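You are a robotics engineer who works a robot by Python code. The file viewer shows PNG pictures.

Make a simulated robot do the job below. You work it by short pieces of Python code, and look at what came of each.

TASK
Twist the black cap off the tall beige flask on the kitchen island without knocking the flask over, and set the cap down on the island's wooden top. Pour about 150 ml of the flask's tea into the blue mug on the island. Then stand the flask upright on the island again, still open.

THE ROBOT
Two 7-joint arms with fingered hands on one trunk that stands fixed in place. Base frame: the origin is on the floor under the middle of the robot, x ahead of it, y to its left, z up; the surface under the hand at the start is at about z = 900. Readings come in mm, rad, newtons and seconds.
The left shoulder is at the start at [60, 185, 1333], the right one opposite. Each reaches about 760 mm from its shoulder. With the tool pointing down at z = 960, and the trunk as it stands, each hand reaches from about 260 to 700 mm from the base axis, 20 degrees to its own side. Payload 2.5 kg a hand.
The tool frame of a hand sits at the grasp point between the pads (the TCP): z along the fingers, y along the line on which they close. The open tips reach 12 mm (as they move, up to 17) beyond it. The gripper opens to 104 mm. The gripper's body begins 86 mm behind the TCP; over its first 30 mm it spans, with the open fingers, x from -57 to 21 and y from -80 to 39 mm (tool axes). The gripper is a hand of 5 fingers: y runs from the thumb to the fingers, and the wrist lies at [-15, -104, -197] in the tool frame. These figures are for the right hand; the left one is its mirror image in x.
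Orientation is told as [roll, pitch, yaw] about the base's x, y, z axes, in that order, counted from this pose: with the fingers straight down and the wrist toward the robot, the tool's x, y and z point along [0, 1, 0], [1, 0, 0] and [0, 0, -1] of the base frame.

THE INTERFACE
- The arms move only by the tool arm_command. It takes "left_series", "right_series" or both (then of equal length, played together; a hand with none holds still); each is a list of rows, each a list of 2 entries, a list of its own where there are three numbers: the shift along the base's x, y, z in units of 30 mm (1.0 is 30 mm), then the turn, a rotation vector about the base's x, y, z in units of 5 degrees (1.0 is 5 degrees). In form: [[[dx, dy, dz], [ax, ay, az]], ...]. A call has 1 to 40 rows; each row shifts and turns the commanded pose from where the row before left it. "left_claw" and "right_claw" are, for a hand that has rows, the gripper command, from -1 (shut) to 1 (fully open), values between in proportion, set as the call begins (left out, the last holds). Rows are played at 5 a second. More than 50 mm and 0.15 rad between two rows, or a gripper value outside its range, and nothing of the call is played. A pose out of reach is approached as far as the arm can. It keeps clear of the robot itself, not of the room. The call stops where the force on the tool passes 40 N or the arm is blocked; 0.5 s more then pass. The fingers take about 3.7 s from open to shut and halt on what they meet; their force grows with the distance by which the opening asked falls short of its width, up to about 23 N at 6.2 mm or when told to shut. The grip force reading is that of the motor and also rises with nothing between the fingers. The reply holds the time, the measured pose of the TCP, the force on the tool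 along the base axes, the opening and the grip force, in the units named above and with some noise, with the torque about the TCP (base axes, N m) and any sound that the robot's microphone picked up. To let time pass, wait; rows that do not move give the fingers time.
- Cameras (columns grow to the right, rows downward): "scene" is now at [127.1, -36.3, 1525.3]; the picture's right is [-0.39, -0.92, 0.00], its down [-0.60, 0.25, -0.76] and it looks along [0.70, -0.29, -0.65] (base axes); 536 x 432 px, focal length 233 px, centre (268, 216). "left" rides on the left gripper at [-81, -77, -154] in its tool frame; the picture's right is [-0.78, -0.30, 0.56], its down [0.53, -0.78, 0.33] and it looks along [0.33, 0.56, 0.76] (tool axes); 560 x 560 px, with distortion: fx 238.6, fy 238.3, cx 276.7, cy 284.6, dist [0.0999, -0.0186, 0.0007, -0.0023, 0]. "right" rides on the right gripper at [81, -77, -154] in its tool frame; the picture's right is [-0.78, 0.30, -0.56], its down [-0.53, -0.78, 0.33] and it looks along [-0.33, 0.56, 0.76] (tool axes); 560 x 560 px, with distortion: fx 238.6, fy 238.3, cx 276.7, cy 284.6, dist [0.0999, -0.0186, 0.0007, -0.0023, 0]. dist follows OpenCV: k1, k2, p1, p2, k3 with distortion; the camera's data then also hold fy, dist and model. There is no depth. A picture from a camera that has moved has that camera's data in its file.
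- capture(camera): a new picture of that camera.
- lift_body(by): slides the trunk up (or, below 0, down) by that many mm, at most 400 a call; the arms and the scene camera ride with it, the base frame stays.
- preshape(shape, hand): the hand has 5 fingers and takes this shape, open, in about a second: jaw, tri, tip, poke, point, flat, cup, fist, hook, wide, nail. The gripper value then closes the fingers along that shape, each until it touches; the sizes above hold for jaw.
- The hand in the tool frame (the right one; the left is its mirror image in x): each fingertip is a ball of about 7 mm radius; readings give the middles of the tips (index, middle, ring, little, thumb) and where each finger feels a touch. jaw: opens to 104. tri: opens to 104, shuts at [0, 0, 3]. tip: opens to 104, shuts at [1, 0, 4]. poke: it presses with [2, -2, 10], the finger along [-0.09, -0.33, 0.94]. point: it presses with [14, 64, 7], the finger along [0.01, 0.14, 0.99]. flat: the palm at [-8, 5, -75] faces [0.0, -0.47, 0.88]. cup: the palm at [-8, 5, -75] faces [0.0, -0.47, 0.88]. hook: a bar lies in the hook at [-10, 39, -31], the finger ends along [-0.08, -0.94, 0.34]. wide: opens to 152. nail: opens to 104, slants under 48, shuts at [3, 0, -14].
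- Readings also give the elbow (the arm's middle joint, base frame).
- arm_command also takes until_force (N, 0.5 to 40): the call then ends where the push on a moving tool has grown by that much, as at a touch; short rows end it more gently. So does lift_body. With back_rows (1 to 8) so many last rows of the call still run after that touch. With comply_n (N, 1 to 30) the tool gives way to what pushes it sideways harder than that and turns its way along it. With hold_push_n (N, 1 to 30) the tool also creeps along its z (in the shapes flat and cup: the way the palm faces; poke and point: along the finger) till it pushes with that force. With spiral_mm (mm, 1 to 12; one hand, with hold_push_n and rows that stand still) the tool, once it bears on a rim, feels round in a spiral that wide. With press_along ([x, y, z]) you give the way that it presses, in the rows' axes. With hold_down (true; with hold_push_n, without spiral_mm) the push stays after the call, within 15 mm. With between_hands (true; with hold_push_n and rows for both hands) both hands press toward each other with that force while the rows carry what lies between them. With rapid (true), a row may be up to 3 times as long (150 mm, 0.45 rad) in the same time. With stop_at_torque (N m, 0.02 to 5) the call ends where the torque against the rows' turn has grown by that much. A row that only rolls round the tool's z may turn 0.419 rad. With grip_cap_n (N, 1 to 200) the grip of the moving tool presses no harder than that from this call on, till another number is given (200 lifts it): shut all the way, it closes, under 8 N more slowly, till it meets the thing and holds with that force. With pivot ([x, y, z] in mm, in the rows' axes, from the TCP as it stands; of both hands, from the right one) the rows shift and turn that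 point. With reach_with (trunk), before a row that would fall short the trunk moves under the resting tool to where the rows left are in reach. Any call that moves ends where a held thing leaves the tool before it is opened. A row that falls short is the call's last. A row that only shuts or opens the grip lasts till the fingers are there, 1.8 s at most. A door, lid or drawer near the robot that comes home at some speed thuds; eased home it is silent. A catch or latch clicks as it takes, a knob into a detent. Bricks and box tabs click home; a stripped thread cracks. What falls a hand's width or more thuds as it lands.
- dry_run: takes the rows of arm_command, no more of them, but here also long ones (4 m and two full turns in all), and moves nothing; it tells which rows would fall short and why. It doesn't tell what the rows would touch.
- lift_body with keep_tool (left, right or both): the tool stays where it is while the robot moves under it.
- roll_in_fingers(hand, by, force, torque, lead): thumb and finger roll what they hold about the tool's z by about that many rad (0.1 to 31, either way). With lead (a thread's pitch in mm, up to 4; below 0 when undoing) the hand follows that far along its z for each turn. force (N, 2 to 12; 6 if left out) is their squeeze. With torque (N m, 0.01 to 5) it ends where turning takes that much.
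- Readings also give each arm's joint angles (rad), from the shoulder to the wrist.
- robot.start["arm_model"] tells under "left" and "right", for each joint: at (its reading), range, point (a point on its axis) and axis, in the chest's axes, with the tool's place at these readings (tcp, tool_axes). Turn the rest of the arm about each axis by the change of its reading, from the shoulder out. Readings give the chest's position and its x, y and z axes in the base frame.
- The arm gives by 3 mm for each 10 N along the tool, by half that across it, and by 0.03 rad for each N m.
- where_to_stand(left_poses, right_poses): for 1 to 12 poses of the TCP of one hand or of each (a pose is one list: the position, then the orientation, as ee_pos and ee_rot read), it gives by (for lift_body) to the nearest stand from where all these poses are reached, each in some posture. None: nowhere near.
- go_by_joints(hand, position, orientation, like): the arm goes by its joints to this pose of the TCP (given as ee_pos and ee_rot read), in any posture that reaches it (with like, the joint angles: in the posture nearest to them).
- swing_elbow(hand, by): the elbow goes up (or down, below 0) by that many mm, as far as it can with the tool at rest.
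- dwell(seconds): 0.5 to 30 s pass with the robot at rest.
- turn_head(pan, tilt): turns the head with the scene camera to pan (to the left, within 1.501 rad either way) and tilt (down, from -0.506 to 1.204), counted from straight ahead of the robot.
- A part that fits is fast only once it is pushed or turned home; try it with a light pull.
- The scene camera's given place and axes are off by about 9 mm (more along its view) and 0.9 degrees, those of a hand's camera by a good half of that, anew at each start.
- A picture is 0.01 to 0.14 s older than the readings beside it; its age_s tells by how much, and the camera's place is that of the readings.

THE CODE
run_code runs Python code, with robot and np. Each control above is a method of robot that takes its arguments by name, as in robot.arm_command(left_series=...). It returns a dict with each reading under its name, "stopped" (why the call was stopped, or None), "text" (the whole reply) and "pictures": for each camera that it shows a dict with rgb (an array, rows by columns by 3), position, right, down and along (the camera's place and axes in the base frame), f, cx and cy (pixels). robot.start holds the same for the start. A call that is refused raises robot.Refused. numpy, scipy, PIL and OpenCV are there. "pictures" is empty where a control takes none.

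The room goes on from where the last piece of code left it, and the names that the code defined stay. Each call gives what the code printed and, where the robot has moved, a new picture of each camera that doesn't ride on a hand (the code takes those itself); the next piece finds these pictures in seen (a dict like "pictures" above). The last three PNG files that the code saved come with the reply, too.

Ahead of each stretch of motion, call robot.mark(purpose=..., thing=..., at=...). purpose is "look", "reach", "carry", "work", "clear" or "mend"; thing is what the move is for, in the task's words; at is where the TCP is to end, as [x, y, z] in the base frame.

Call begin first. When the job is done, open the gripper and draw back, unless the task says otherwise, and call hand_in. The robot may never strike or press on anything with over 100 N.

Request:
begin()

```text
The code runs in /workdir/runs/start0.
t: 0.0
left_ee_pos: [532.1, -4.6, 1276.1]
left_ee_rot: [0.0, -0.001, 0.001]
left_force: [-0.1, 0.9, -0.3]
left_torque: [0.02, 0.02, 0.04]
left_gripper_width: 103.7
left_grasp_force: 0.1
left_shape: jaw
left_fingertips: [[-6.3, 58.8, 3.5], [10.9, 58.9, 3.8], [29.2, 60.2, 0.3], [43.1, 56.9, -18.4], [-0.4, -59.3, 2.1]]
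left_joint angles: [1.758, 0.246, -1.312, 1.407, -2.032, 1.625, -2.053]
left_elbow: [320.7, 233.5, 1386.1]
right_ee_pos: [325.1, -420.9, 1320.0]
right_ee_rot: [0.001, 0.001, 0.0]
right_force: [0.2, 0.4, 0.1]
right_torque: [0.02, -0.02, 0.01]
right_gripper_width: 103.6
right_grasp_force: 0.1
right_shape: jaw
right_fingertips: [[6.1, 58.8, 2.7], [-10.9, 58.9, 3.5], [-28.5, 59.6, 0.6], [-42.8, 57.2, -19.6], [0.7, -59.1, 1.8]]
right_joint angles: [0.215, 1.372, 0.782, 1.854, 1.484, -1.946, 0.15]
right_elbow: [83.2, -453.5, 1298.0]
trunk travel left (down, up): [-728.0, 212.0]
chest position: [0.5, 0.0, 1332.7]
chest axes: [[1.0, 0.0, 0.0], [0.0, 1.0, 0.0], [0.0, 0.0, 1.0]]
head pan, tilt: [-0.394, 0.707]
at 0 s; pictures: scene
```

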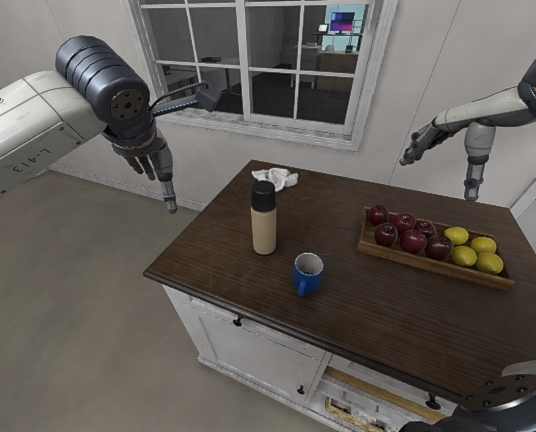

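```python
from PIL import Image
import json
print(robot.start.keys())
print(robot.start['arm_model'])
P={}
for c in ['scene','left','right']:
    r=robot.capture(camera=c)
    p=r['pictures'][c]; P[c]=p
    print(c,{k:v for k,v in p.items() if k!='rgb'})
    im=Image.fromarray(p['rgb']); im=im.resize((im.width*2,im.height*2),Image.LANCZOS); im.save(c+'.png')
```

```text
dict_keys(['stopped', 'text', 't', 'left_ee_pos', 'left_ee_rot', 'left_force', 'left_torque', 'left_gripper_width', 'left_grasp_force', 'left_shape', 'left_fingertips', 'left_joint angles', 'left_elbow', 'right_ee_pos', 'right_ee_rot', 'right_force', 'right_torque', 'right_gripper_width', 'right_grasp_force', 'right_shape', 'right_fingertips', 'right_joint angles', 'right_elbow', 'trunk travel left (down, up)', 'chest position', 'chest axes', 'head pan, tilt', 'pictures', 'arm_model'])
{'left': {'at': [1.7572, 0.24662, -1.31161, 1.40674, -2.03209, 1.62438, -2.05198], 'range': [[-1.15192, 2.96706], [-0.40143, 2.56563], [-2.56563, 2.56563], [0.03491, 2.51327], [-2.86234, 2.86234], [-2.00713, 2.00713], [-3.00197, 3.00197]], 'point': [[60.0, 126.2, 0.0], [60.0, 185.0, 0.0], [137.2, 204.8, 14.6], [321.0, 232.2, 54.4], [367.3, 166.4, 83.7], [427.0, 10.0, 140.4], [460.0, 10.0, 96.5]], 'axis': [[0.0, -1.0, 0.0], [-0.1853, 0.0, 0.9827], [-0.9529, -0.2442, -0.1797], [0.2406, -0.2484, -0.9383], [-0.3376, 0.8849, -0.3209], [0.7078, 0.4634, 0.5332], [-0.6015, -0.0004, 0.7989]], 'slides': [False, False, False, False, False, False, False], 'tcp': [531.3, -5.0, -56.9], 'tool_axes': [[-0.0007, 1.0, 0.0], [1.0, 0.0007, -0.0004], [-0.0004, 0.0, -1.0]]}, 'right': {'at': [0.21398, 1.3727, 0.78103, 1.85302, 1.4844, -1.94604, 0.1508], 'range': [[-1.15192, 2.96706], [-0.40143, 2.56563], [-2.56563, 2.56563], [0.03491, 2.51327],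 [-2.86234, 2.86234], [-2.00713, 2.00713], [-3.00197, 3.00197]], 'point': [[60.0, -126.2, 0.0], [60.0, -185.0, 0.0], [63.4, -264.4, -15.6], [82.2, -452.5, -35.4], [128.8, -460.5, 35.9], [219.8, -435.8, 185.5], [252.8, -435.8, 141.5]], 'axis': [[0.0, -1.0, 0.0], [-0.9772, 0.0, -0.2123], [0.0418, -0.9804, -0.1924], [-0.8358, -0.1398, 0.5309], [0.5142, 0.1398, 0.8462], [0.1197, -0.9887, 0.0906], [0.6017, -0.0004, -0.7987]], 'slides': [False, False, False, False, False, False, False], 'tcp': [324.2, -420.8, -11.8], 'tool_axes': [[0.0003, 1.0, -0.0002], [1.0, -0.0003, -0.0001], [-0.0001, -0.0002, -1.0]]}}
scene {'position': array([ 127.1,  -36.3, 1525.3]), 'right': array([-0.385 , -0.9229,  0.    ]), 'down': array([-0.5994,  0.25  , -0.7604]), 'along': array([ 0.7018, -0.2928, -0.6494]), 'f': 232.8, 'cx': 268.0, 'cy': 216.0, 'age_s': 0.028}
left {'position': array([ 455.5,  -85.1, 1430.3]), 'right': array([-0.2949, -0.7767, -0.5566]), 'down': array([-0.7786,  0.533 , -0.3312]), 'along': array([ 0.554 ,  0.3357, -0.7619]), 'f': 238.6, 'cx': 276.7, 'cy': 284.6, 'fy': 238.3, 'dist': array([ 0.0999, -0.0186,  0.0007, -0.0023,  0.    ]), 'model': 'radial', 'age_s': 0.022}
right {'position': array([ 248.4, -339.3, 1474.2]), 'right': array([ 0.2955, -0.7757,  0.5577]), 'down': array([-0.7777, -0.5344, -0.3311]), 'along': array([ 0.5548, -0.3359, -0.7612]), 'f': 238.6, 'cx': 276.7, 'cy': 284.6, 'fy': 238.3, 'dist': array([ 0.0999, -0.0186,  0.0007, -0.0023,  0.    ]), 'model': 'radial', 'age_s': 0.023}
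at 0 s; pictures: scene.png, left.png, right.png
```

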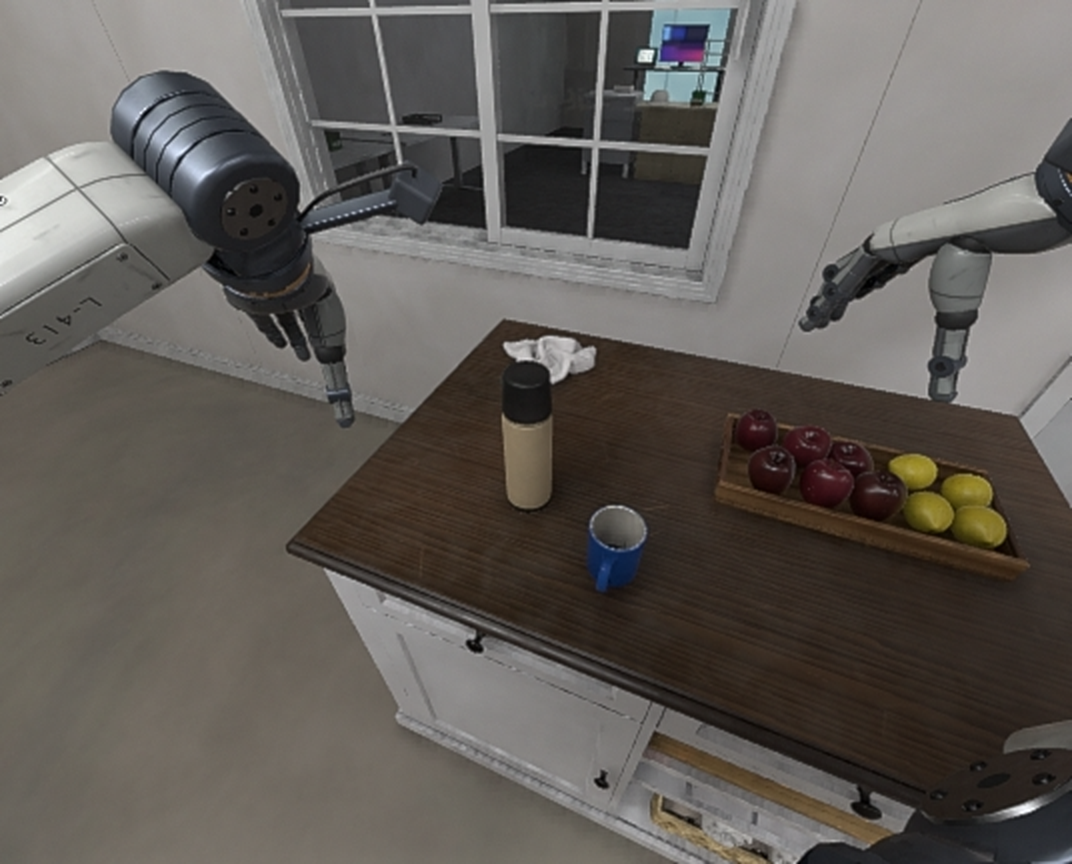

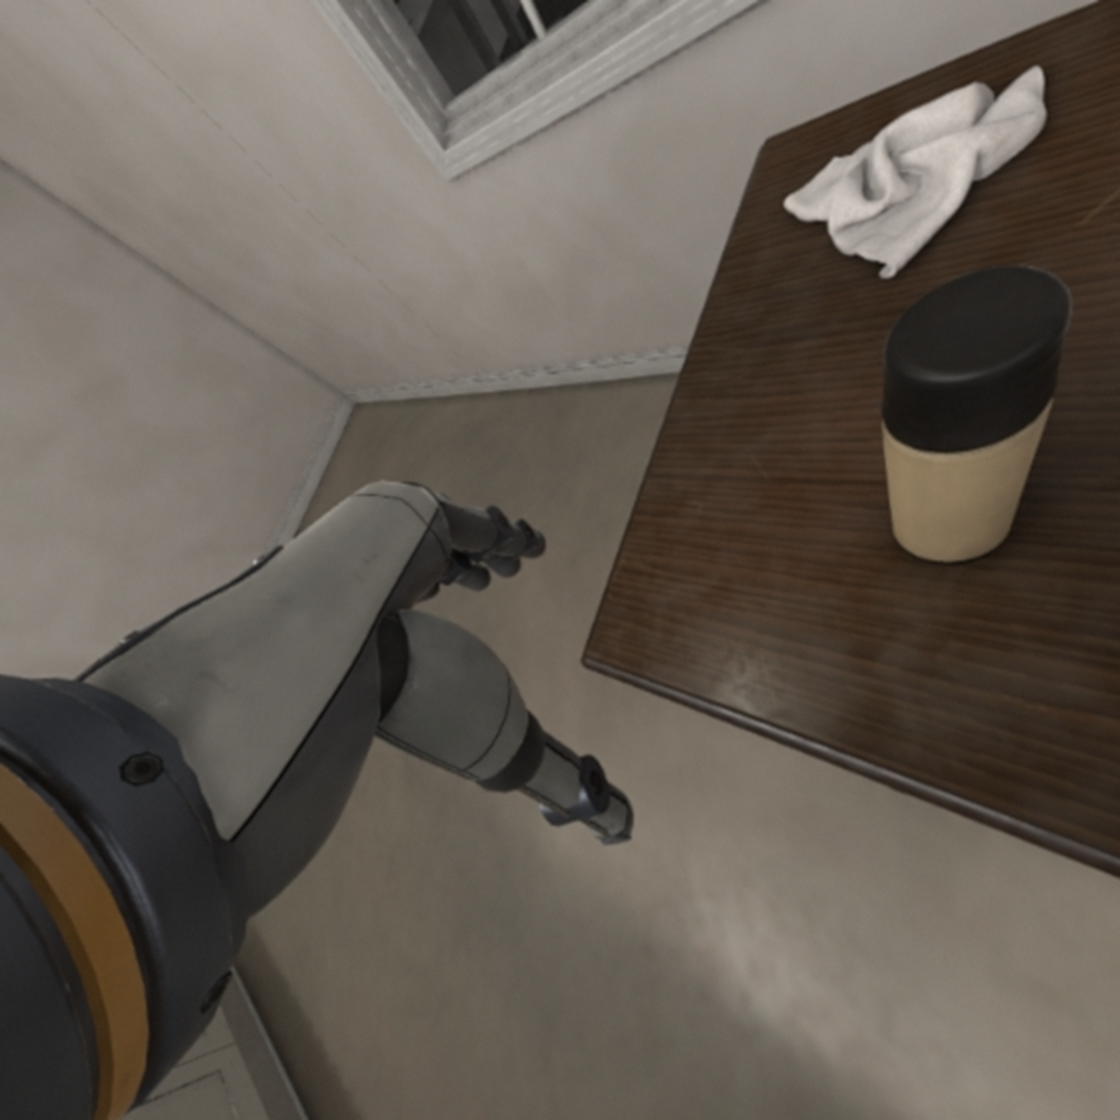

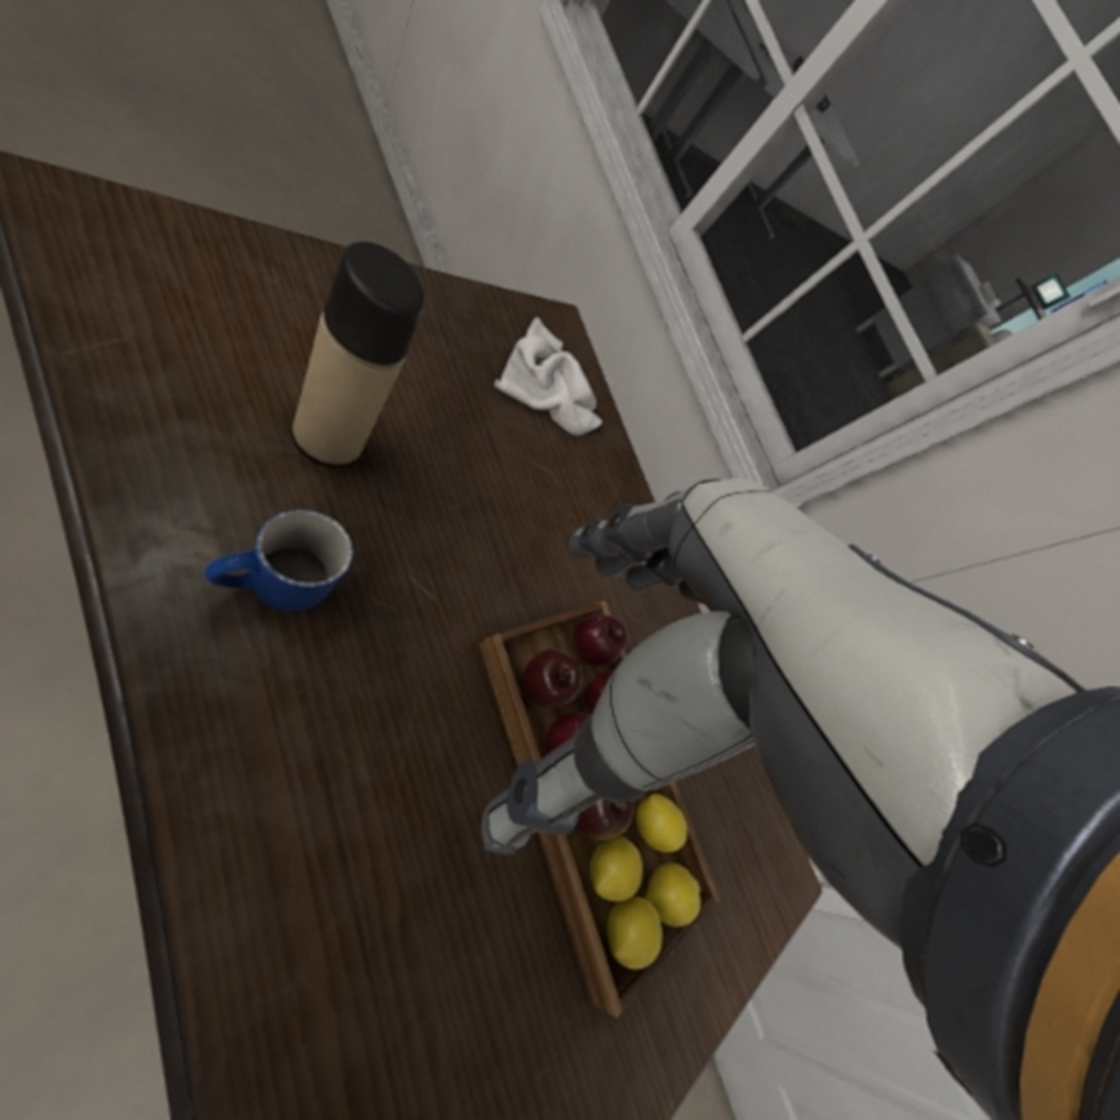

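```python
import cv2
from PIL import ImageDraw
from scipy.spatial.transform import Rotation as Rot
from scipy.optimize import least_squares
np.set_printoptions(precision=3,suppress=True,linewidth=160)
def Kd(p):
    K=np.array([[p['f'],0,p['cx']],[0,p.get('fy',p['f']),p['cy']],[0,0,1.]])
    return K,np.array(p.get('dist',np.zeros(5)),float)
def Rc(p): return np.array([p['right'],p['down'],p['along']],float)
def ray(p,uv):
    K,d=Kd(p)
    n=cv2.undistortPointsIter(np.array([[uv]],float),K,d,None,None,(3,100,1e-9))[0,0]
    v=Rc(p).T@np.array([n[0],n[1],1.]); return v/np.linalg.norm(v)
def proj(p,X):
    X=np.atleast_2d(np.array(X,float)); K,d=Kd(p)
    Y=(X-p['position'])@Rc(p).T
    return cv2.projectPoints(Y,np.zeros(3),np.zeros(3),K,d)[0][:,0]
def onz(p,uv,z):
    v=ray(p,uv); return p['position']+v*(z-p['position'][2])/v[2]
def tri(obs):
    A=np.zeros((3,3));b=np.zeros(3)
    for p,uv in obs:
        v=ray(p,uv);M=np.eye(3)-np.outer(v,v);A+=M;b+=M@p['position']
    X=np.linalg.solve(A,b)
    return X,[np.round(proj(p,X)[0]-uv,1) for p,uv in obs]
def crop(p,box,s,name,pts=None,gain=1.0):
    a=p['rgb']
    if gain!=1: a=(255*(a/255.)**(1/gain)).astype(np.uint8)
    im=Image.fromarray(a).crop(box); im=im.resize((im.width*s,im.height*s),Image.BICUBIC)
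    if pts is not None:
        d=ImageDraw.Draw(im)
        for u,v in pts:
            x=(u+.5-box[0])*s;y=(v+.5-box[1])*s
            d.ellipse([x-1,y-1,x+1,y+1],fill=(255,0,0))
    im.save(name); return im
S,L,R=P['scene'],P['left'],P['right']
print('far-left corner',tri([(S,(252,160)),(L,(383,69.5)),(R,(288.5,152.5))]))
print('near-left corner',tri([(S,(143.5,273.5)),(L,(291.5,329.5))]))
print('far right',tri([(S,(508,208)),(R,(411,444.5))]))
print('cap top',tri([(S,(263,187)),(L,(490,161)),(R,(192,139))]))
print('mug rim',tri([(S,(308.7,263.5)),(R,(152.5,274))]))
crop(S,(230,170,340,305),8,'a.png',gain=1.4)
crop(L,(420,120,560,295),6,'b.png',gain=1.4)
crop(R,(90,110,230,320),5,'c.png',gain=1.4)
```

```text
far-left corner (array([1297.392, -426.261,  887.423]), [array([0.4, 1.9]), array([-0.2, -4.3]), array([-0.3, -0.9])])
near-left corner (array([701.253, 160.593, 890.954]), [array([0.7, 0.1]), array([-0.8,  0. ])])
far right (array([  411.645, -1138.905,   977.998]), [array([0.8, 0. ]), array([-0.5, -0.8])])
cap top (array([ 634.728, -234.977, 1157.705]), [array([0.7, 2.5]), array([ 1.1, -5. ]), array([-0.5, -3.2])])
mug rim (array([ 456.339, -300.547,  999.136]), [array([1.2, 1.4]), array([ 0.8, -2.6])])
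at 0 s; pictures: a.png, b.png, c.png
```

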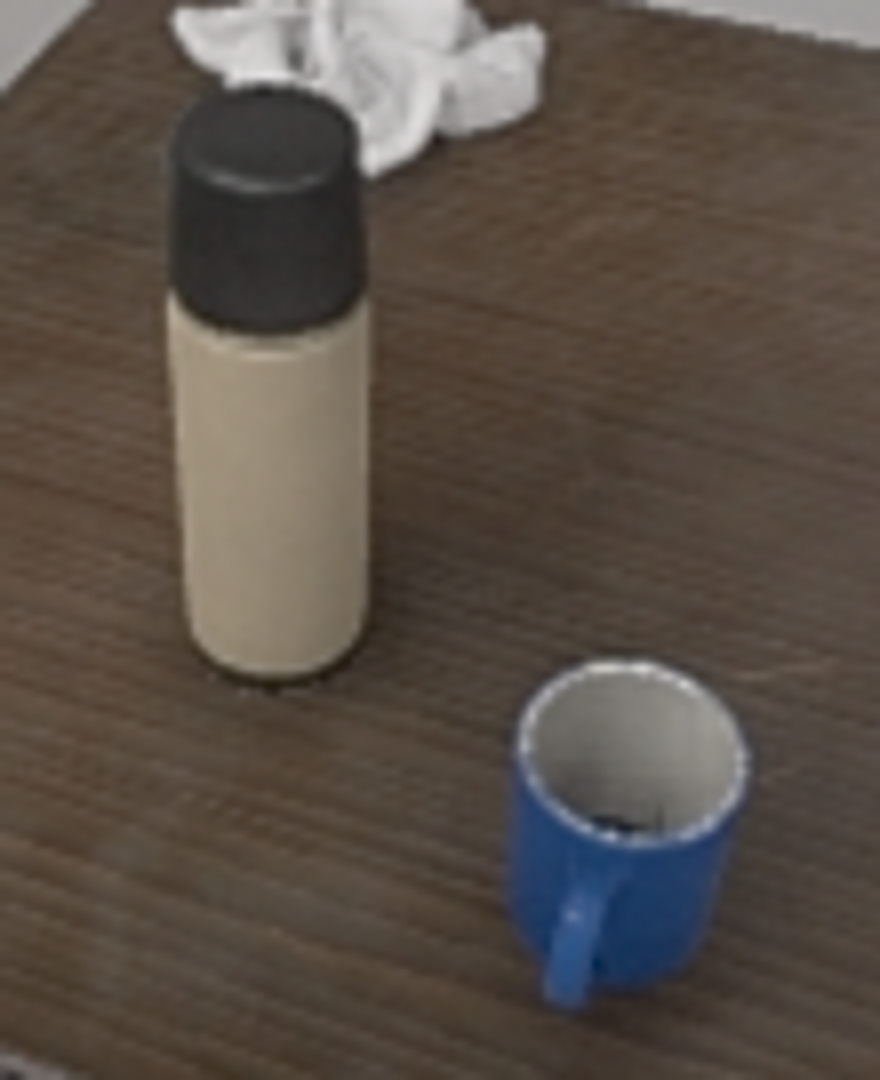

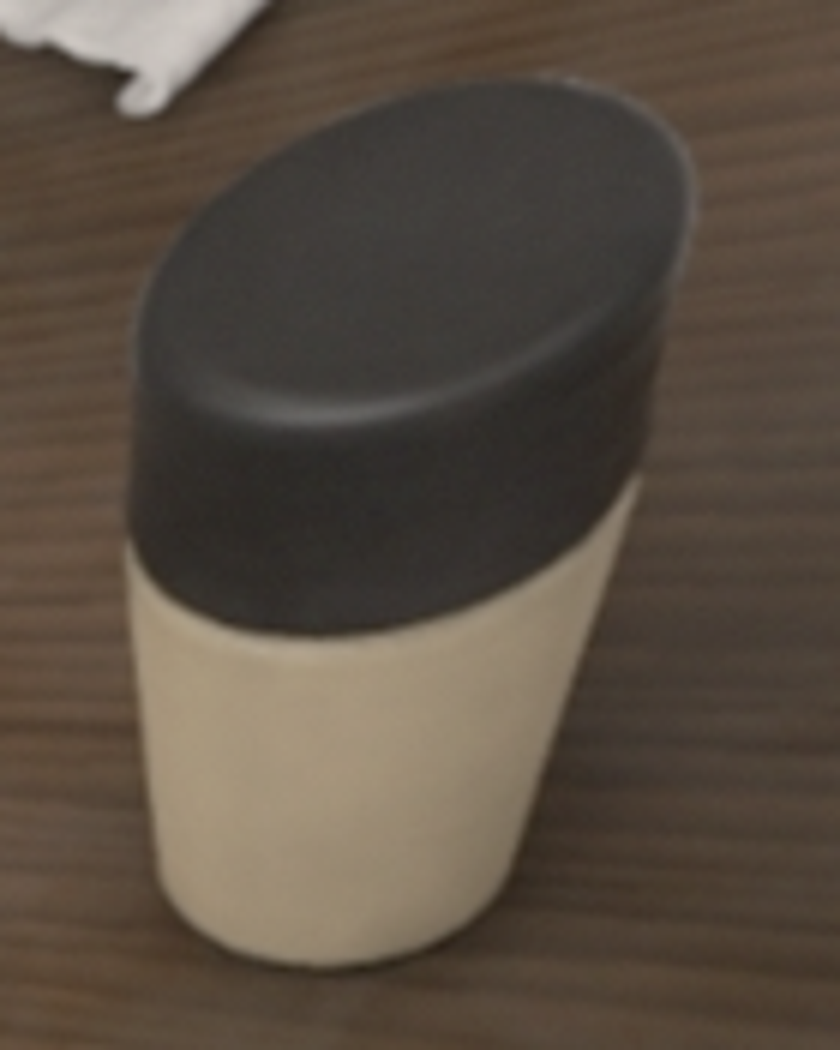

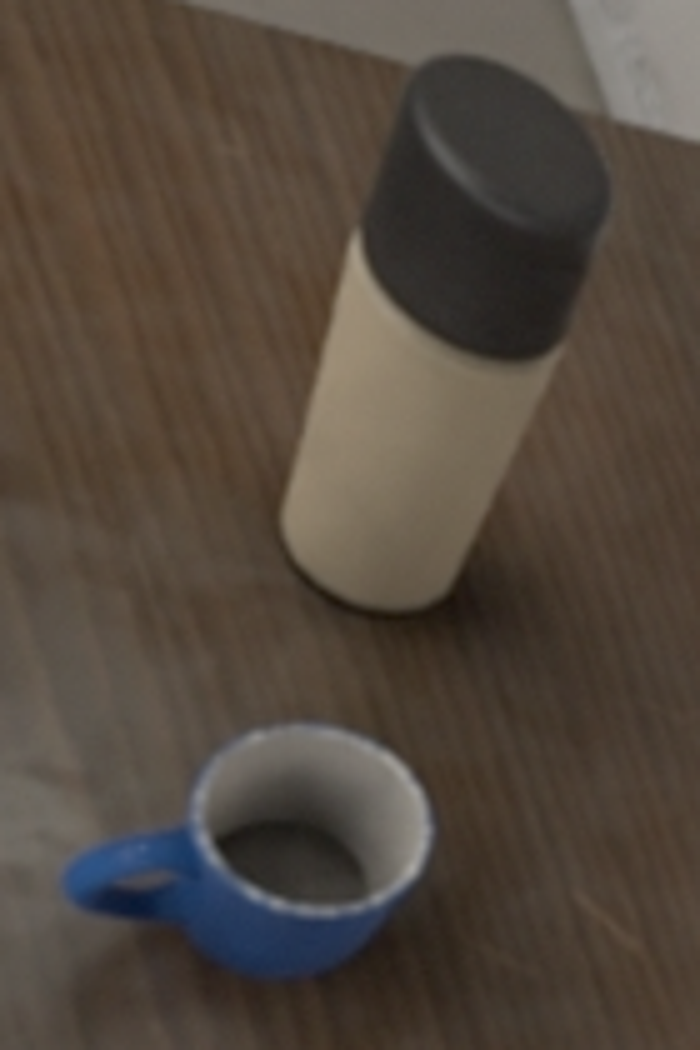

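```python
def avgcap(c,n=6):
    ps=[robot.capture(camera=c)['pictures'][c] for _ in range(n)]
    p=dict(ps[-1]); p['rgb']=np.mean([q['rgb'].astype(float) for q in ps],0).round().astype(np.uint8)
    for k in ['position','right','down','along']: p[k]=np.mean([q[k] for q in ps],0)
    return p
S,L,R=[avgcap(c) for c in ['scene','left','right']]
def rect(p,z,x0=200,x1=1350,y0=-950,y1=200,s=1.0):
    xs=np.arange(x1,x0,-s);ys=np.arange(y1,y0,-s)
    X,Y=np.meshgrid(xs,ys,indexing='ij')
    W=np.stack([X,Y,np.full_like(X,z)],-1).reshape(-1,3)
    C=(W-p['position'])@Rc(p).T
    K,d=Kd(p)
    x=C[:,0]/C[:,2];y=C[:,1]/C[:,2];r2=x*x+y*y
    k=1+d[0]*r2+d[1]*r2*r2
    xd=x*k+2*d[2]*x*y+d[3]*(r2+2*x*x);yd=y*k+d[2]*(r2+2*y*y)+2*d[3]*x*y
    u=K[0,0]*xd+K[0,2];v=K[1,1]*yd+K[1,2]
    bad=(C[:,2]<1)|(r2>3.5);u[bad]=-10
    return cv2.remap(p['rgb'],u.reshape(X.shape).astype(np.float32),v.reshape(X.shape).astype(np.float32),cv2.INTER_CUBIC)
for p,n in [(S,'a'),(L,'b'),(R,'c')]:
    a=rect(p,900.); Image.fromarray((255*(a/255.)**(1/1.5)).astype(np.uint8)).save(n+'.png')
print(robot.capture(camera='scene')['text'])
```

```text
taken
at 0 s; pictures: a.png, b.png, c.png
```

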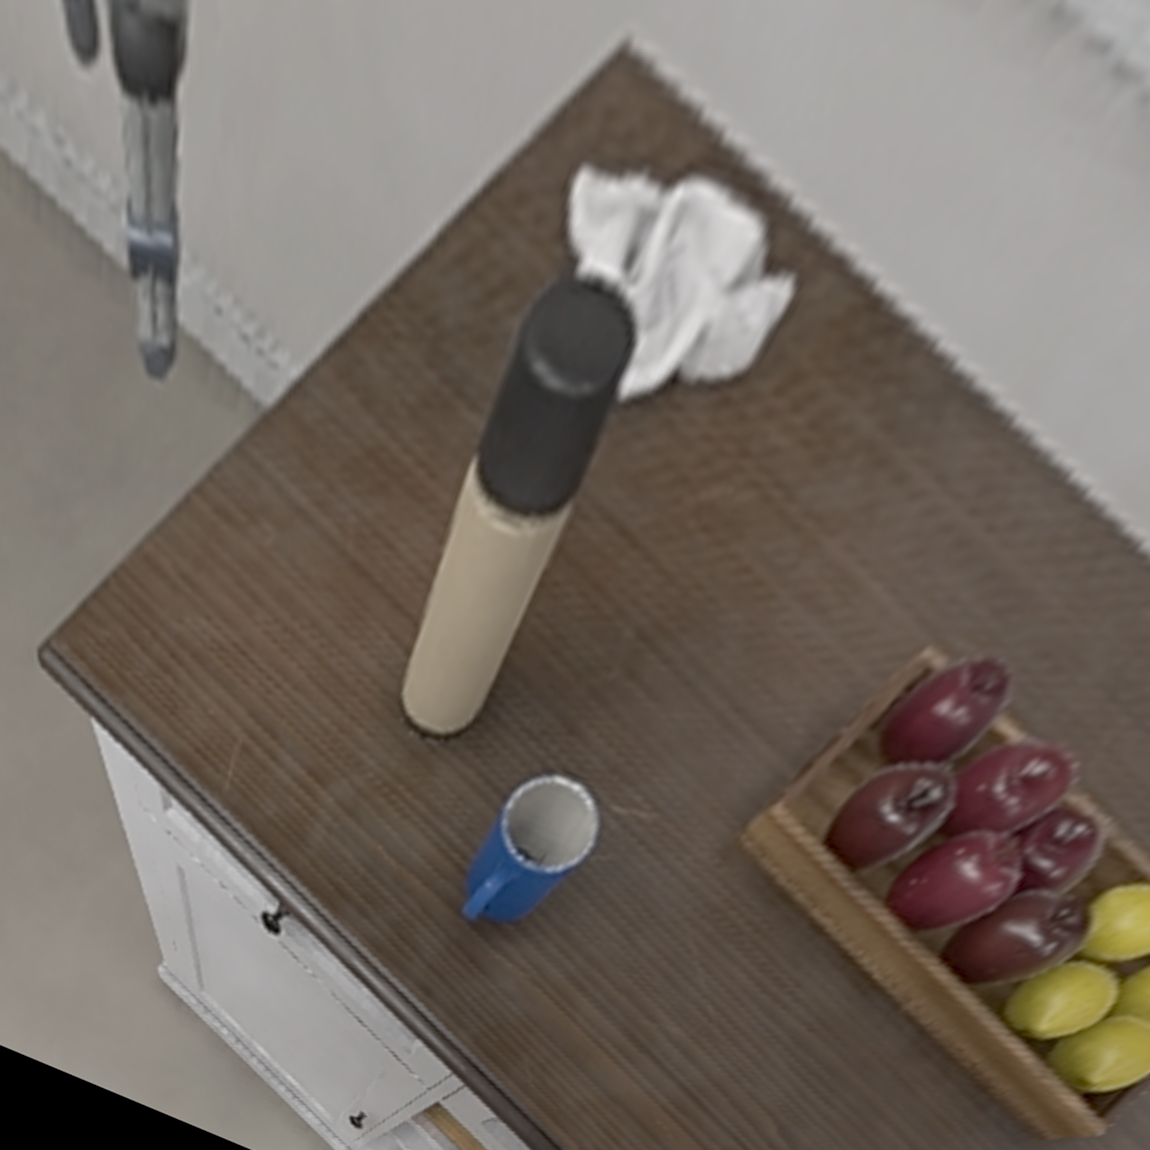

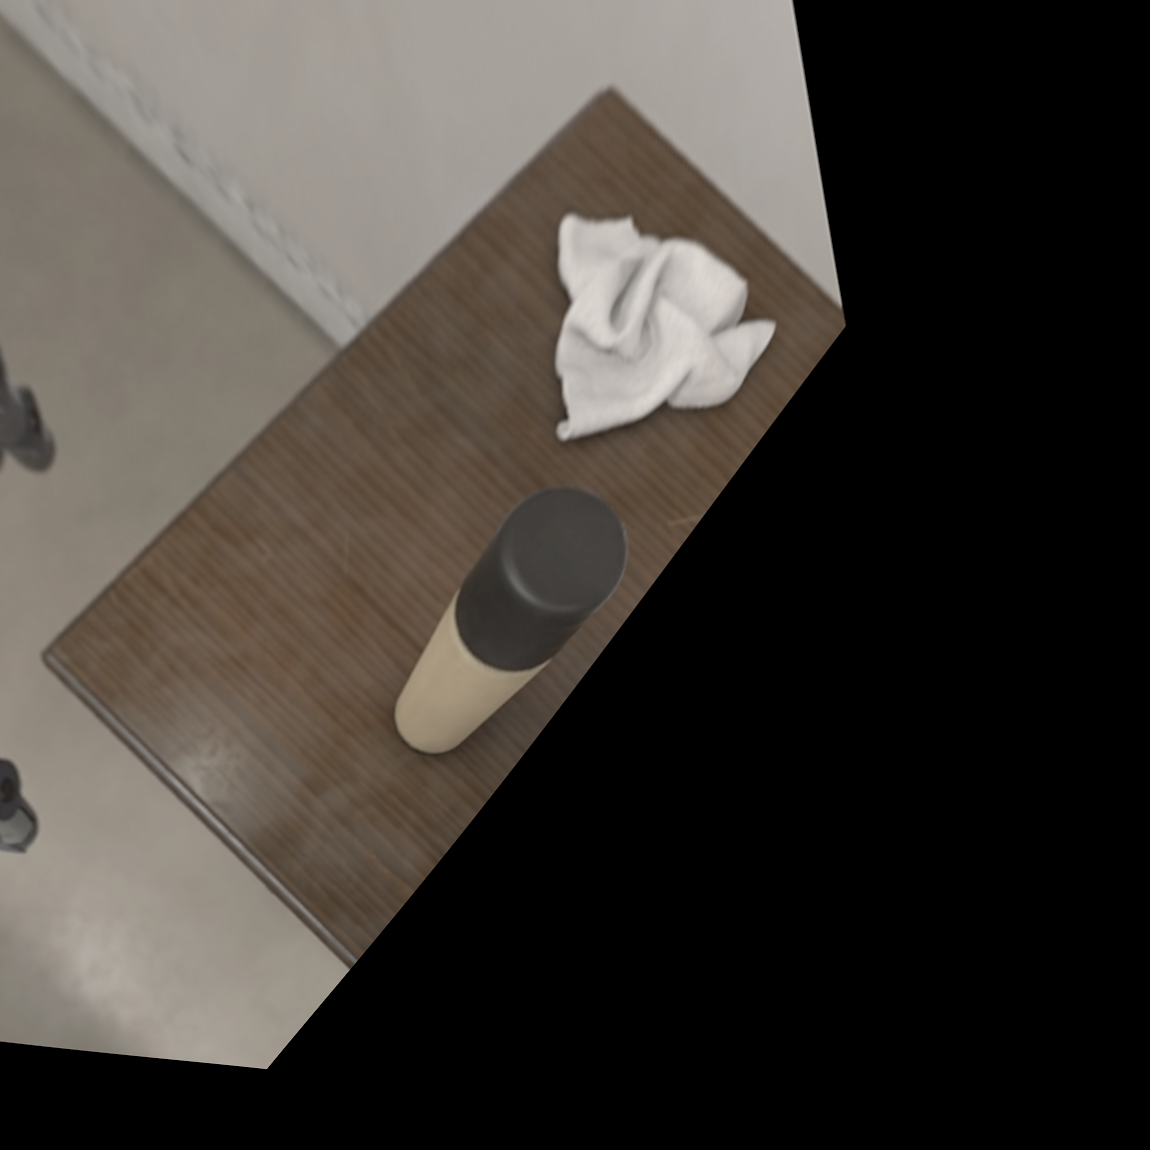

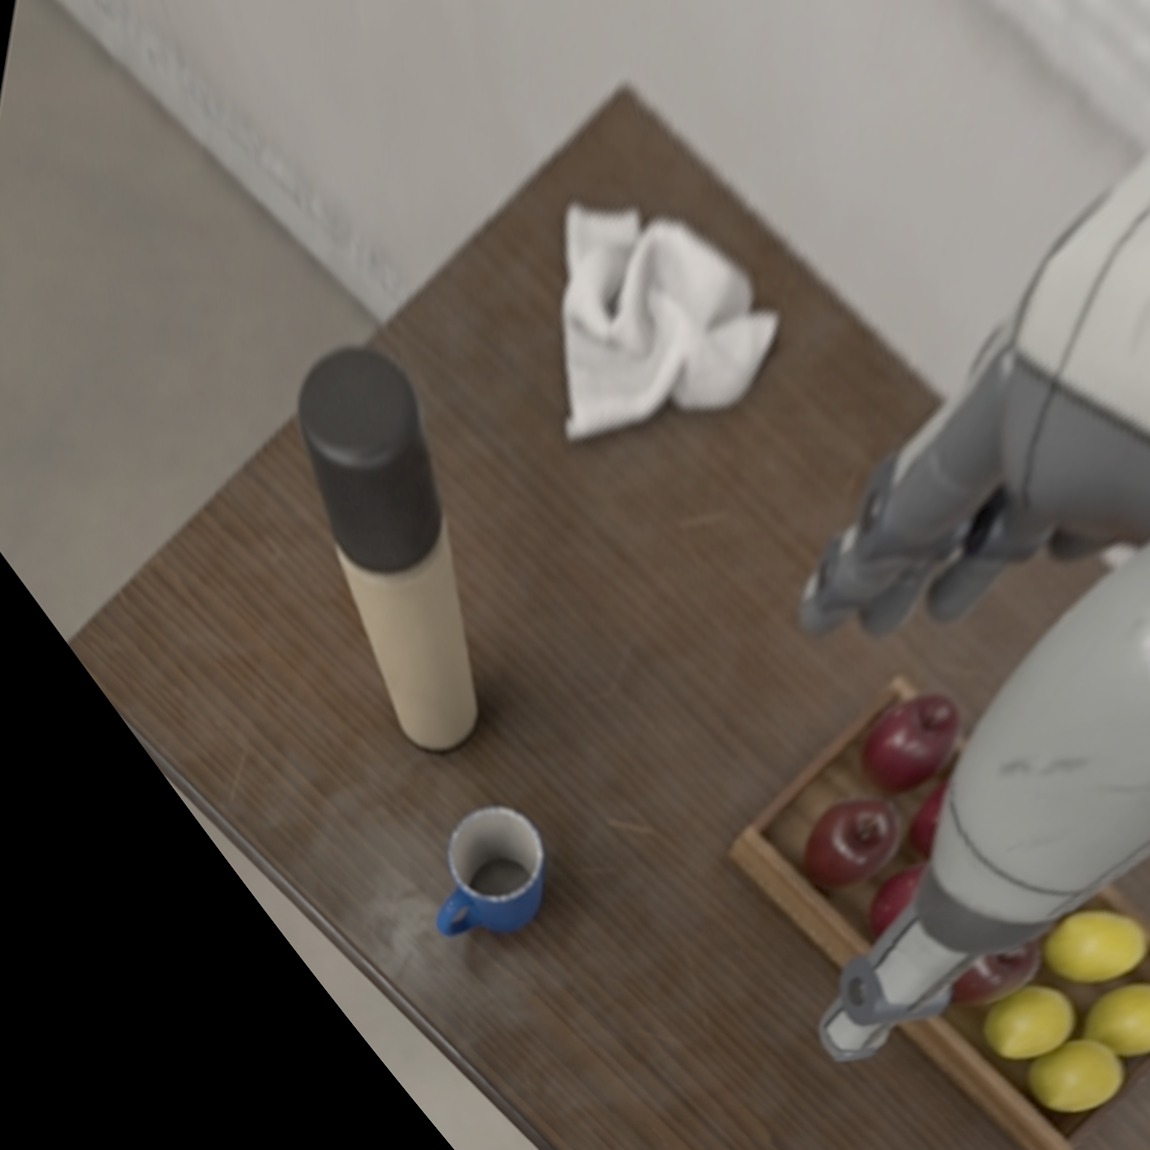

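```python
AM=robot.start['arm_model']
R0=np.array([[0,1,0],[1,0,0],[0,0,-1.]]).T
def rpy2R(rpy): return Rot.from_euler('xyz',rpy).as_matrix()@R0
def R2rpy(Rm): return Rot.from_matrix(Rm@R0.T).as_euler('xyz')
def rotv(ax,a):
    ax=np.array(ax,float);ax=ax/np.linalg.norm(ax)
    K=np.array([[0,-ax[2],ax[1]],[ax[2],0,-ax[0]],[-ax[1],ax[0],0]])
    return np.eye(3)+np.sin(a)*K+(1-np.cos(a))*K@K
def fk(h,q,cz=1332.7,full=False):
    m=AM[h];Rm=np.eye(3);t=np.zeros(3);pts=[];axs=[]
    for i in range(7):
        p=np.array(m['point'][i]);a=np.array(m['axis'][i])
        pts.append(Rm@p+t);axs.append(Rm@a)
        Ri=rotv(a,q[i]-m['at'][i]);t=t+Rm@(p-Ri@p);Rm=Rm@Ri
    c=np.array([0.5,0,cz])
    pos=Rm@np.array(m['tcp'])+t+c;Rt=Rm@np.array(m['tool_axes']).T
    if full: return pos,Rt,np.array(pts)+c,np.array(axs)
    return pos,Rt
def ik(h,pos,Rt,q0,cz,w=0.5):
    rg=np.array(AM[h]['range']);q0=np.clip(q0,rg[:,0]+.021,rg[:,1]-.021)
    def f(q):
        p,Rr=fk(h,q,cz);return np.r_[p-pos,200*Rot.from_matrix(Rr@Rt.T).as_rotvec(),w*(q-q0)]
    s=least_squares(f,q0,bounds=(rg[:,0]+.02,rg[:,1]-.02))
    return s.x,np.linalg.norm(s.fun[:6])
for h in ['left','right']:
    p,Rt,pts,ax=fk(h,robot.start[h+'_joint angles'],full=True);print(p,R2rpy(Rt))
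    for e in [0.035,0.2,0.4,0.6,0.8,1.0]:
        q=np.zeros(7);q[3]=e
        p,Rt,pts,ax=fk(h,q,full=True);print(e,np.linalg.norm(pts[5]-pts[1]),end='; ')
    q=np.zeros(7);p,Rt,pts,ax=fk(h,q,full=True);print();print(pts,ax,p,Rt)
def sideR(az,h='left',pitch=0):
    a=np.radians(az);z=np.array([np.cos(a),np.sin(a),0]);x=np.array([0,0,-1. if h=='left' else 1.]);y=np.cross(z,x)
    return np.array([x,y,z]).T
def topR(yaw): return rpy2R([0,0,np.radians(yaw)])
F=np.array([637,-236.])
for az in [-40,-50,-60,-70,-80]:
    Rt=sideR(az);pos=np.r_[F,1020]+Rt[:,2]*10
    r=robot.where_to_stand(left_poses=[list(pos)+list(R2rpy(Rt))]);print(az,r['text'])
```

```text
[ 531.607   -5.122 1275.985] [ 0.002 -0.    -0.001]
0.035 530.6435883271794; 0.2 531.3688395620229; 0.4 527.4050619654738; 0.6 518.1735510765874; 0.8 503.76665050641253; 1.0 484.3284897187138; 
[[  60.5    126.2   1332.7  ]
 [  60.5    185.    1332.7  ]
 [  60.54   185.02  1251.675]
 [  80.525  184.96  1062.683]
 [  60.536  184.977  979.423]
 [  60.575  184.989  802.675]
 [  60.582  185.047  747.755]] [[ 0. -1.  0.]
 [ 1.  0. -0.]
 [ 0. -0.  1.]
 [-0. -1. -0.]
 [-0. -0.  1.]
 [-0. -1. -0.]
 [-0. -0.  1.]] [ 25.284 170.038 582.319] [[ 0.     0.799 -0.602]
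 [ 1.    -0.     0.   ]
 [ 0.    -0.602 -0.799]]
[ 324.708 -420.759 1321.257] [-0.001 -0.002  0.   ]
0.035 530.6363923225925; 0.2 531.3776360684925; 0.4 527.4331425859737; 0.6 518.2206235658667; 0.8 503.8322319900193; 1.0 484.4119110096907; 
[[  60.5   -126.2   1332.7  ]
 [  60.5   -185.    1332.7  ]
 [  60.506 -184.972 1251.711]
 [  80.522 -185.032 1062.696]
 [  60.489 -185.048  979.522]
 [  60.381 -185.05   802.685]
 [  60.257 -185.007  747.686]] [[ 0. -1.  0.]
 [-1.  0.  0.]
 [-0.  0. -1.]
 [-0. -1. -0.]
 [-0.  0. -1.]
 [-0. -1. -0.]
 [-0.  0. -1.]] [  25.01  -169.93   582.295] [[ 0.     0.799 -0.602]
 [ 1.     0.     0.   ]
 [ 0.    -0.602 -0.799]]
-40 by: None
-50 by: None
-60 by: -300.0
-70 by: -300.0
-80 by: None
at 0 s; pictures: scene
```

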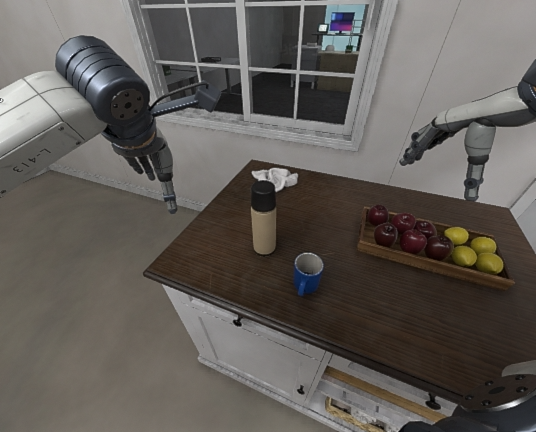

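```python
def rowto(p0,Ra,p1,Rb):
    return [list((np.array(p1)-p0)/30.),list(np.degrees(Rot.from_matrix(Rb@Ra.T).as_rotvec())/5.)]
pl=np.array(robot.start['left_ee_pos']);Rl=rpy2R(robot.start['left_ee_rot'])
pr=np.array(robot.start['right_ee_pos']);Rr=rpy2R(robot.start['right_ee_rot'])
WL=np.array([15,-104,-197.]);WR=np.array([-15,-104,-197.])
for dz in [300,250,220,200,180,150]:
    Rt=sideR(-64);pos=np.r_[F,1010+dz]+Rt[:,2]*10
    pre=pos-100*Rt[:,2]
    r=robot.dry_run(left_series=[rowto(pl,Rl,pre,Rt),rowto(pre,Rt,pos,Rt)])
    print(dz,np.linalg.norm(pos+Rt@WL-[60.5,185,1332.7]).round(),r['text'])
```

```text
300 501.0 left hand would fall short: row 1, 2 (row 1: joint 5 at its end (1 is at the shoulder); short by 29.0 mm and 0.279 rad; another posture of the arm reaches the last pose; with reach_with the robot looks for a place from which the rows are in reach)
left fingertips at the last pose, as now bent (base frame): [[694.0, -223.0, 1316.0], [695.0, -223.0, 1299.0], [695.0, -219.0, 1282.0], [684.0, -203.0, 1267.0], [588.0, -273.0, 1310.0]]
250 508.0 left hand would fall short: row 1, 2 (row 1: joint 5 at its end (1 is at the shoulder); short by 38.0 mm and 0.384 rad; another posture of the arm reaches the last pose; with reach_with the robot looks for a place from which the rows are in reach)
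left fingertips at the last pose, as now bent (base frame): [[694.0, -223.0, 1266.0], [695.0, -223.0, 1249.0], [695.0, -219.0, 1232.0], [684.0, -203.0, 1217.0], [588.0, -273.0, 1260.0]]
220 514.0 left hand would fall short: row 1, 2 (row 1: joint 5 at its end (1 is at the shoulder); short by 44.0 mm and 0.419 rad; another posture of the arm reaches the last pose; with reach_with the robot looks for a place from which the rows are in reach)
left fingertips at the last pose, as now bent (base frame): [[694.0, -223.0, 1236.0], [695.0, -223.0, 1219.0], [695.0, -219.0, 1202.0], [684.0, -203.0, 1187.0], [588.0, -273.0, 1230.0]]
200 519.0 left hand would fall short: row 1, 2 (row 1: joint 5 at its end (1 is at the shoulder); short by 49.0 mm and 0.454 rad; another posture of the arm reaches the last pose; with reach_with the robot looks for a place from which the rows are in reach)
left fingertips at the last pose, as now bent (base frame): [[694.0, -223.0, 1216.0], [695.0, -223.0, 1199.0], [695.0, -219.0, 1182.0], [684.0, -203.0, 1167.0], [588.0, -273.0, 1210.0]]
180 524.0 left hand would fall short: row 1, 2 (row 1: joint 5 at its end (1 is at the shoulder); short by 54.0 mm and 0.471 rad; the last pose is in reach with the trunk moved by -50.0 mm; with reach_with the robot looks for a place from which the rows are in reach)
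left fingertips at the last pose, as now bent (base frame): [[694.0, -223.0, 1196.0], [695.0, -223.0, 1179.0], [695.0, -219.0, 1162.0], [684.0, -203.0, 1147.0], [588.0, -273.0, 1190.0]]
150 534.0 left hand would fall short: row 1, 2 (row 1: joint 5 at its end (1 is at the shoulder); short by 64.0 mm and 0.506 rad; the last pose is in reach with the trunk moved by -50.0 mm; with reach_with the robot looks for a place from which the rows are in reach)
left fingertips at the last pose, as now bent (base frame): [[694.0, -223.0, 1166.0], [695.0, -223.0, 1149.0], [695.0, -219.0, 1132.0], [684.0, -203.0, 1117.0], [588.0, -273.0, 1160.0]]
at 0 s; pictures: scene
```

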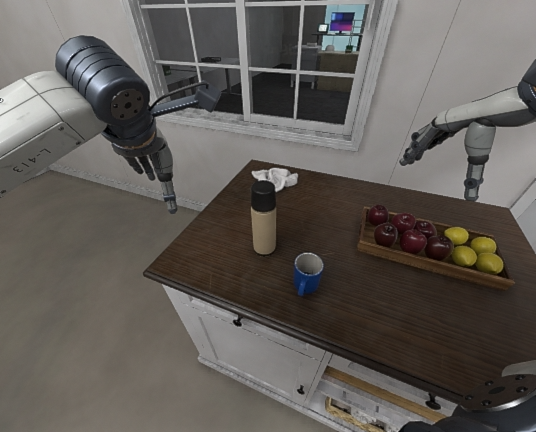

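```python
def rowsthru(poses):
    return [rowto(poses[i][0],poses[i][1],poses[i+1][0],poses[i+1][1]) for i in range(len(poses)-1)]
def dr(**k):
    return '\n'.join(l for l in robot.dry_run(**k)['text'].split('\n') if 'fingertips' not in l)
Z=np.array([0,0,1.]);M=np.array([457,-302.])
def tiltR(Rt,psi,t):
    d=np.array([np.cos(np.radians(psi)),np.sin(np.radians(psi)),0]);return rotv(np.cross(Z,d),np.radians(t))@Rt,d
for dz in [60,120]:
  for al in [-10,0,10]:
    Rt=sideR(al,'right');g=np.r_[F,1010+dz]+Rt[:,2]*10
    pre=g-100*Rt[:,2]+60*Z
    Rh=sideR(30,'right');hold=np.array([525,-125,1025+dz])+Rh[:,2]*10
    print(dz,al,dr(right_series=rowsthru([(pr,Rr),(pre,Rt),(g,Rt),(g+15*Z,Rt),(hold,Rh)])))
  for c in [(525,-125),(505,-115)]:
    cp=np.r_[c,1150+dz]
    for sg in [-1,1]:
        yaws=[-35+sg*15*i for i in range(9)]
        print('L',dz,c,yaws,dr(left_series=rowsthru([(pl,Rl)]+[(cp,topR(y)) for y in yaws])))
```

```text
60 -10 right hand would fall short: row 2, 3, 4 (row 2: joint 7 at its end (1 is at the shoulder); short by 68.0 mm and 0.0 rad; another posture of the arm reaches the last pose; with reach_with the robot looks for a place from which the rows are in reach)
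60 0 right hand would fall short: row 2, 3, 4 (row 2: joint 7 at its end (1 is at the shoulder); short by 46.0 mm and 0.0 rad; another posture of the arm reaches the last pose; with reach_with the robot looks for a place from which the rows are in reach)
60 10 right hand would fall short: row 2, 3 (row 2: joint 7 at its end (1 is at the shoulder); short by 27.0 mm and 0.0 rad; another posture of the arm reaches the last pose; with reach_with the robot looks for a place from which the rows are in reach)
L 60 (525, -125) [-35, -50, -65, -80, -95, -110, -125, -140, -155] left hand would fall short: row 3, 4, 5, 6, 7, 8, 9 (row 3: joint 7 at its end (1 is at the shoulder); short by 0.0 mm and 0.209 rad; no clear posture reaches the last pose from here; with reach_with the robot looks for a place from which the rows are in reach)
L 60 (525, -125) [-35, -20, -5, 10, 25, 40, 55, 70, 85] left hand would fall short: row 6, 7, 8, 9 (row 6: joint 2 at its end (1 is at the shoulder); short by 1.0 mm and 0.157 rad; no clear posture reaches the last pose from here; with reach_with the robot looks for a place from which the rows are in reach)
L 60 (505, -115) [-35, -50, -65, -80, -95, -110, -125, -140, -155] left hand would fall short: row 3, 4, 5, 6, 7, 8, 9 (row 3: joint 7 at its end (1 is at the shoulder); short by 0.0 mm and 0.14 rad; no clear posture reaches the last pose from here; with reach_with the robot looks for a place from which the rows are in reach)
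L 60 (505, -115) [-35, -20, -5, 10, 25, 40, 55, 70, 85] left hand would fall short: row 7, 8, 9 (row 7: joint 2 at its end (1 is at the shoulder); short by 1.0 mm and 0.262 rad; no clear posture reaches the last pose from here; it does with the tool turned by [-0.401, -0.332, 0.0] rad about the base axes; with reach_with the robot looks for a place from which the rows are in reach)
120 -10 every row is in reach
120 0 every row is in reach
120 10 every row is in reach
L 120 (525, -125) [-35, -50, -65, -80, -95, -110, -125, -140, -155] left hand would fall short: row 3, 4, 5, 6, 7, 8, 9 (row 3: joint 7 at its end (1 is at the shoulder); short by 0.0 mm and 0.262 rad; no clear posture reaches the last pose from here; with reach_with the robot looks for a place from which the rows are in reach)
L 120 (525, -125) [-35, -20, -5, 10, 25, 40, 55, 70, 85] left hand would fall short: row 6, 7, 8, 9 (row 6: joint 2 at its end (1 is at the shoulder); short by 0.0 mm and 0.297 rad; no clear posture reaches the last pose from here; with reach_with the robot looks for a place from which the rows are in reach)
L 120 (505, -115) [-35, -50, -65, -80, -95, -110, -125, -140, -155] left hand would fall short: row 3, 4, 5, 6, 7, 8, 9 (row 3: joint 7 at its end (1 is at the shoulder); short by 0.0 mm and 0.175 rad; no clear posture reaches the last pose from here; with reach_with the robot looks for a place from which the rows are in reach)
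L 120 (505, -115) [-35, -20, -5, 10, 25, 40, 55, 70, 85] left hand would fall short: row 6, 7, 8, 9 (row 6: the arm would meet the robot's body; short by 0.0 mm and 0.122 rad; no clear posture reaches the last pose from here; with reach_with the robot looks for a place from which the rows are in reach)
at 0 s; pictures: scene
```

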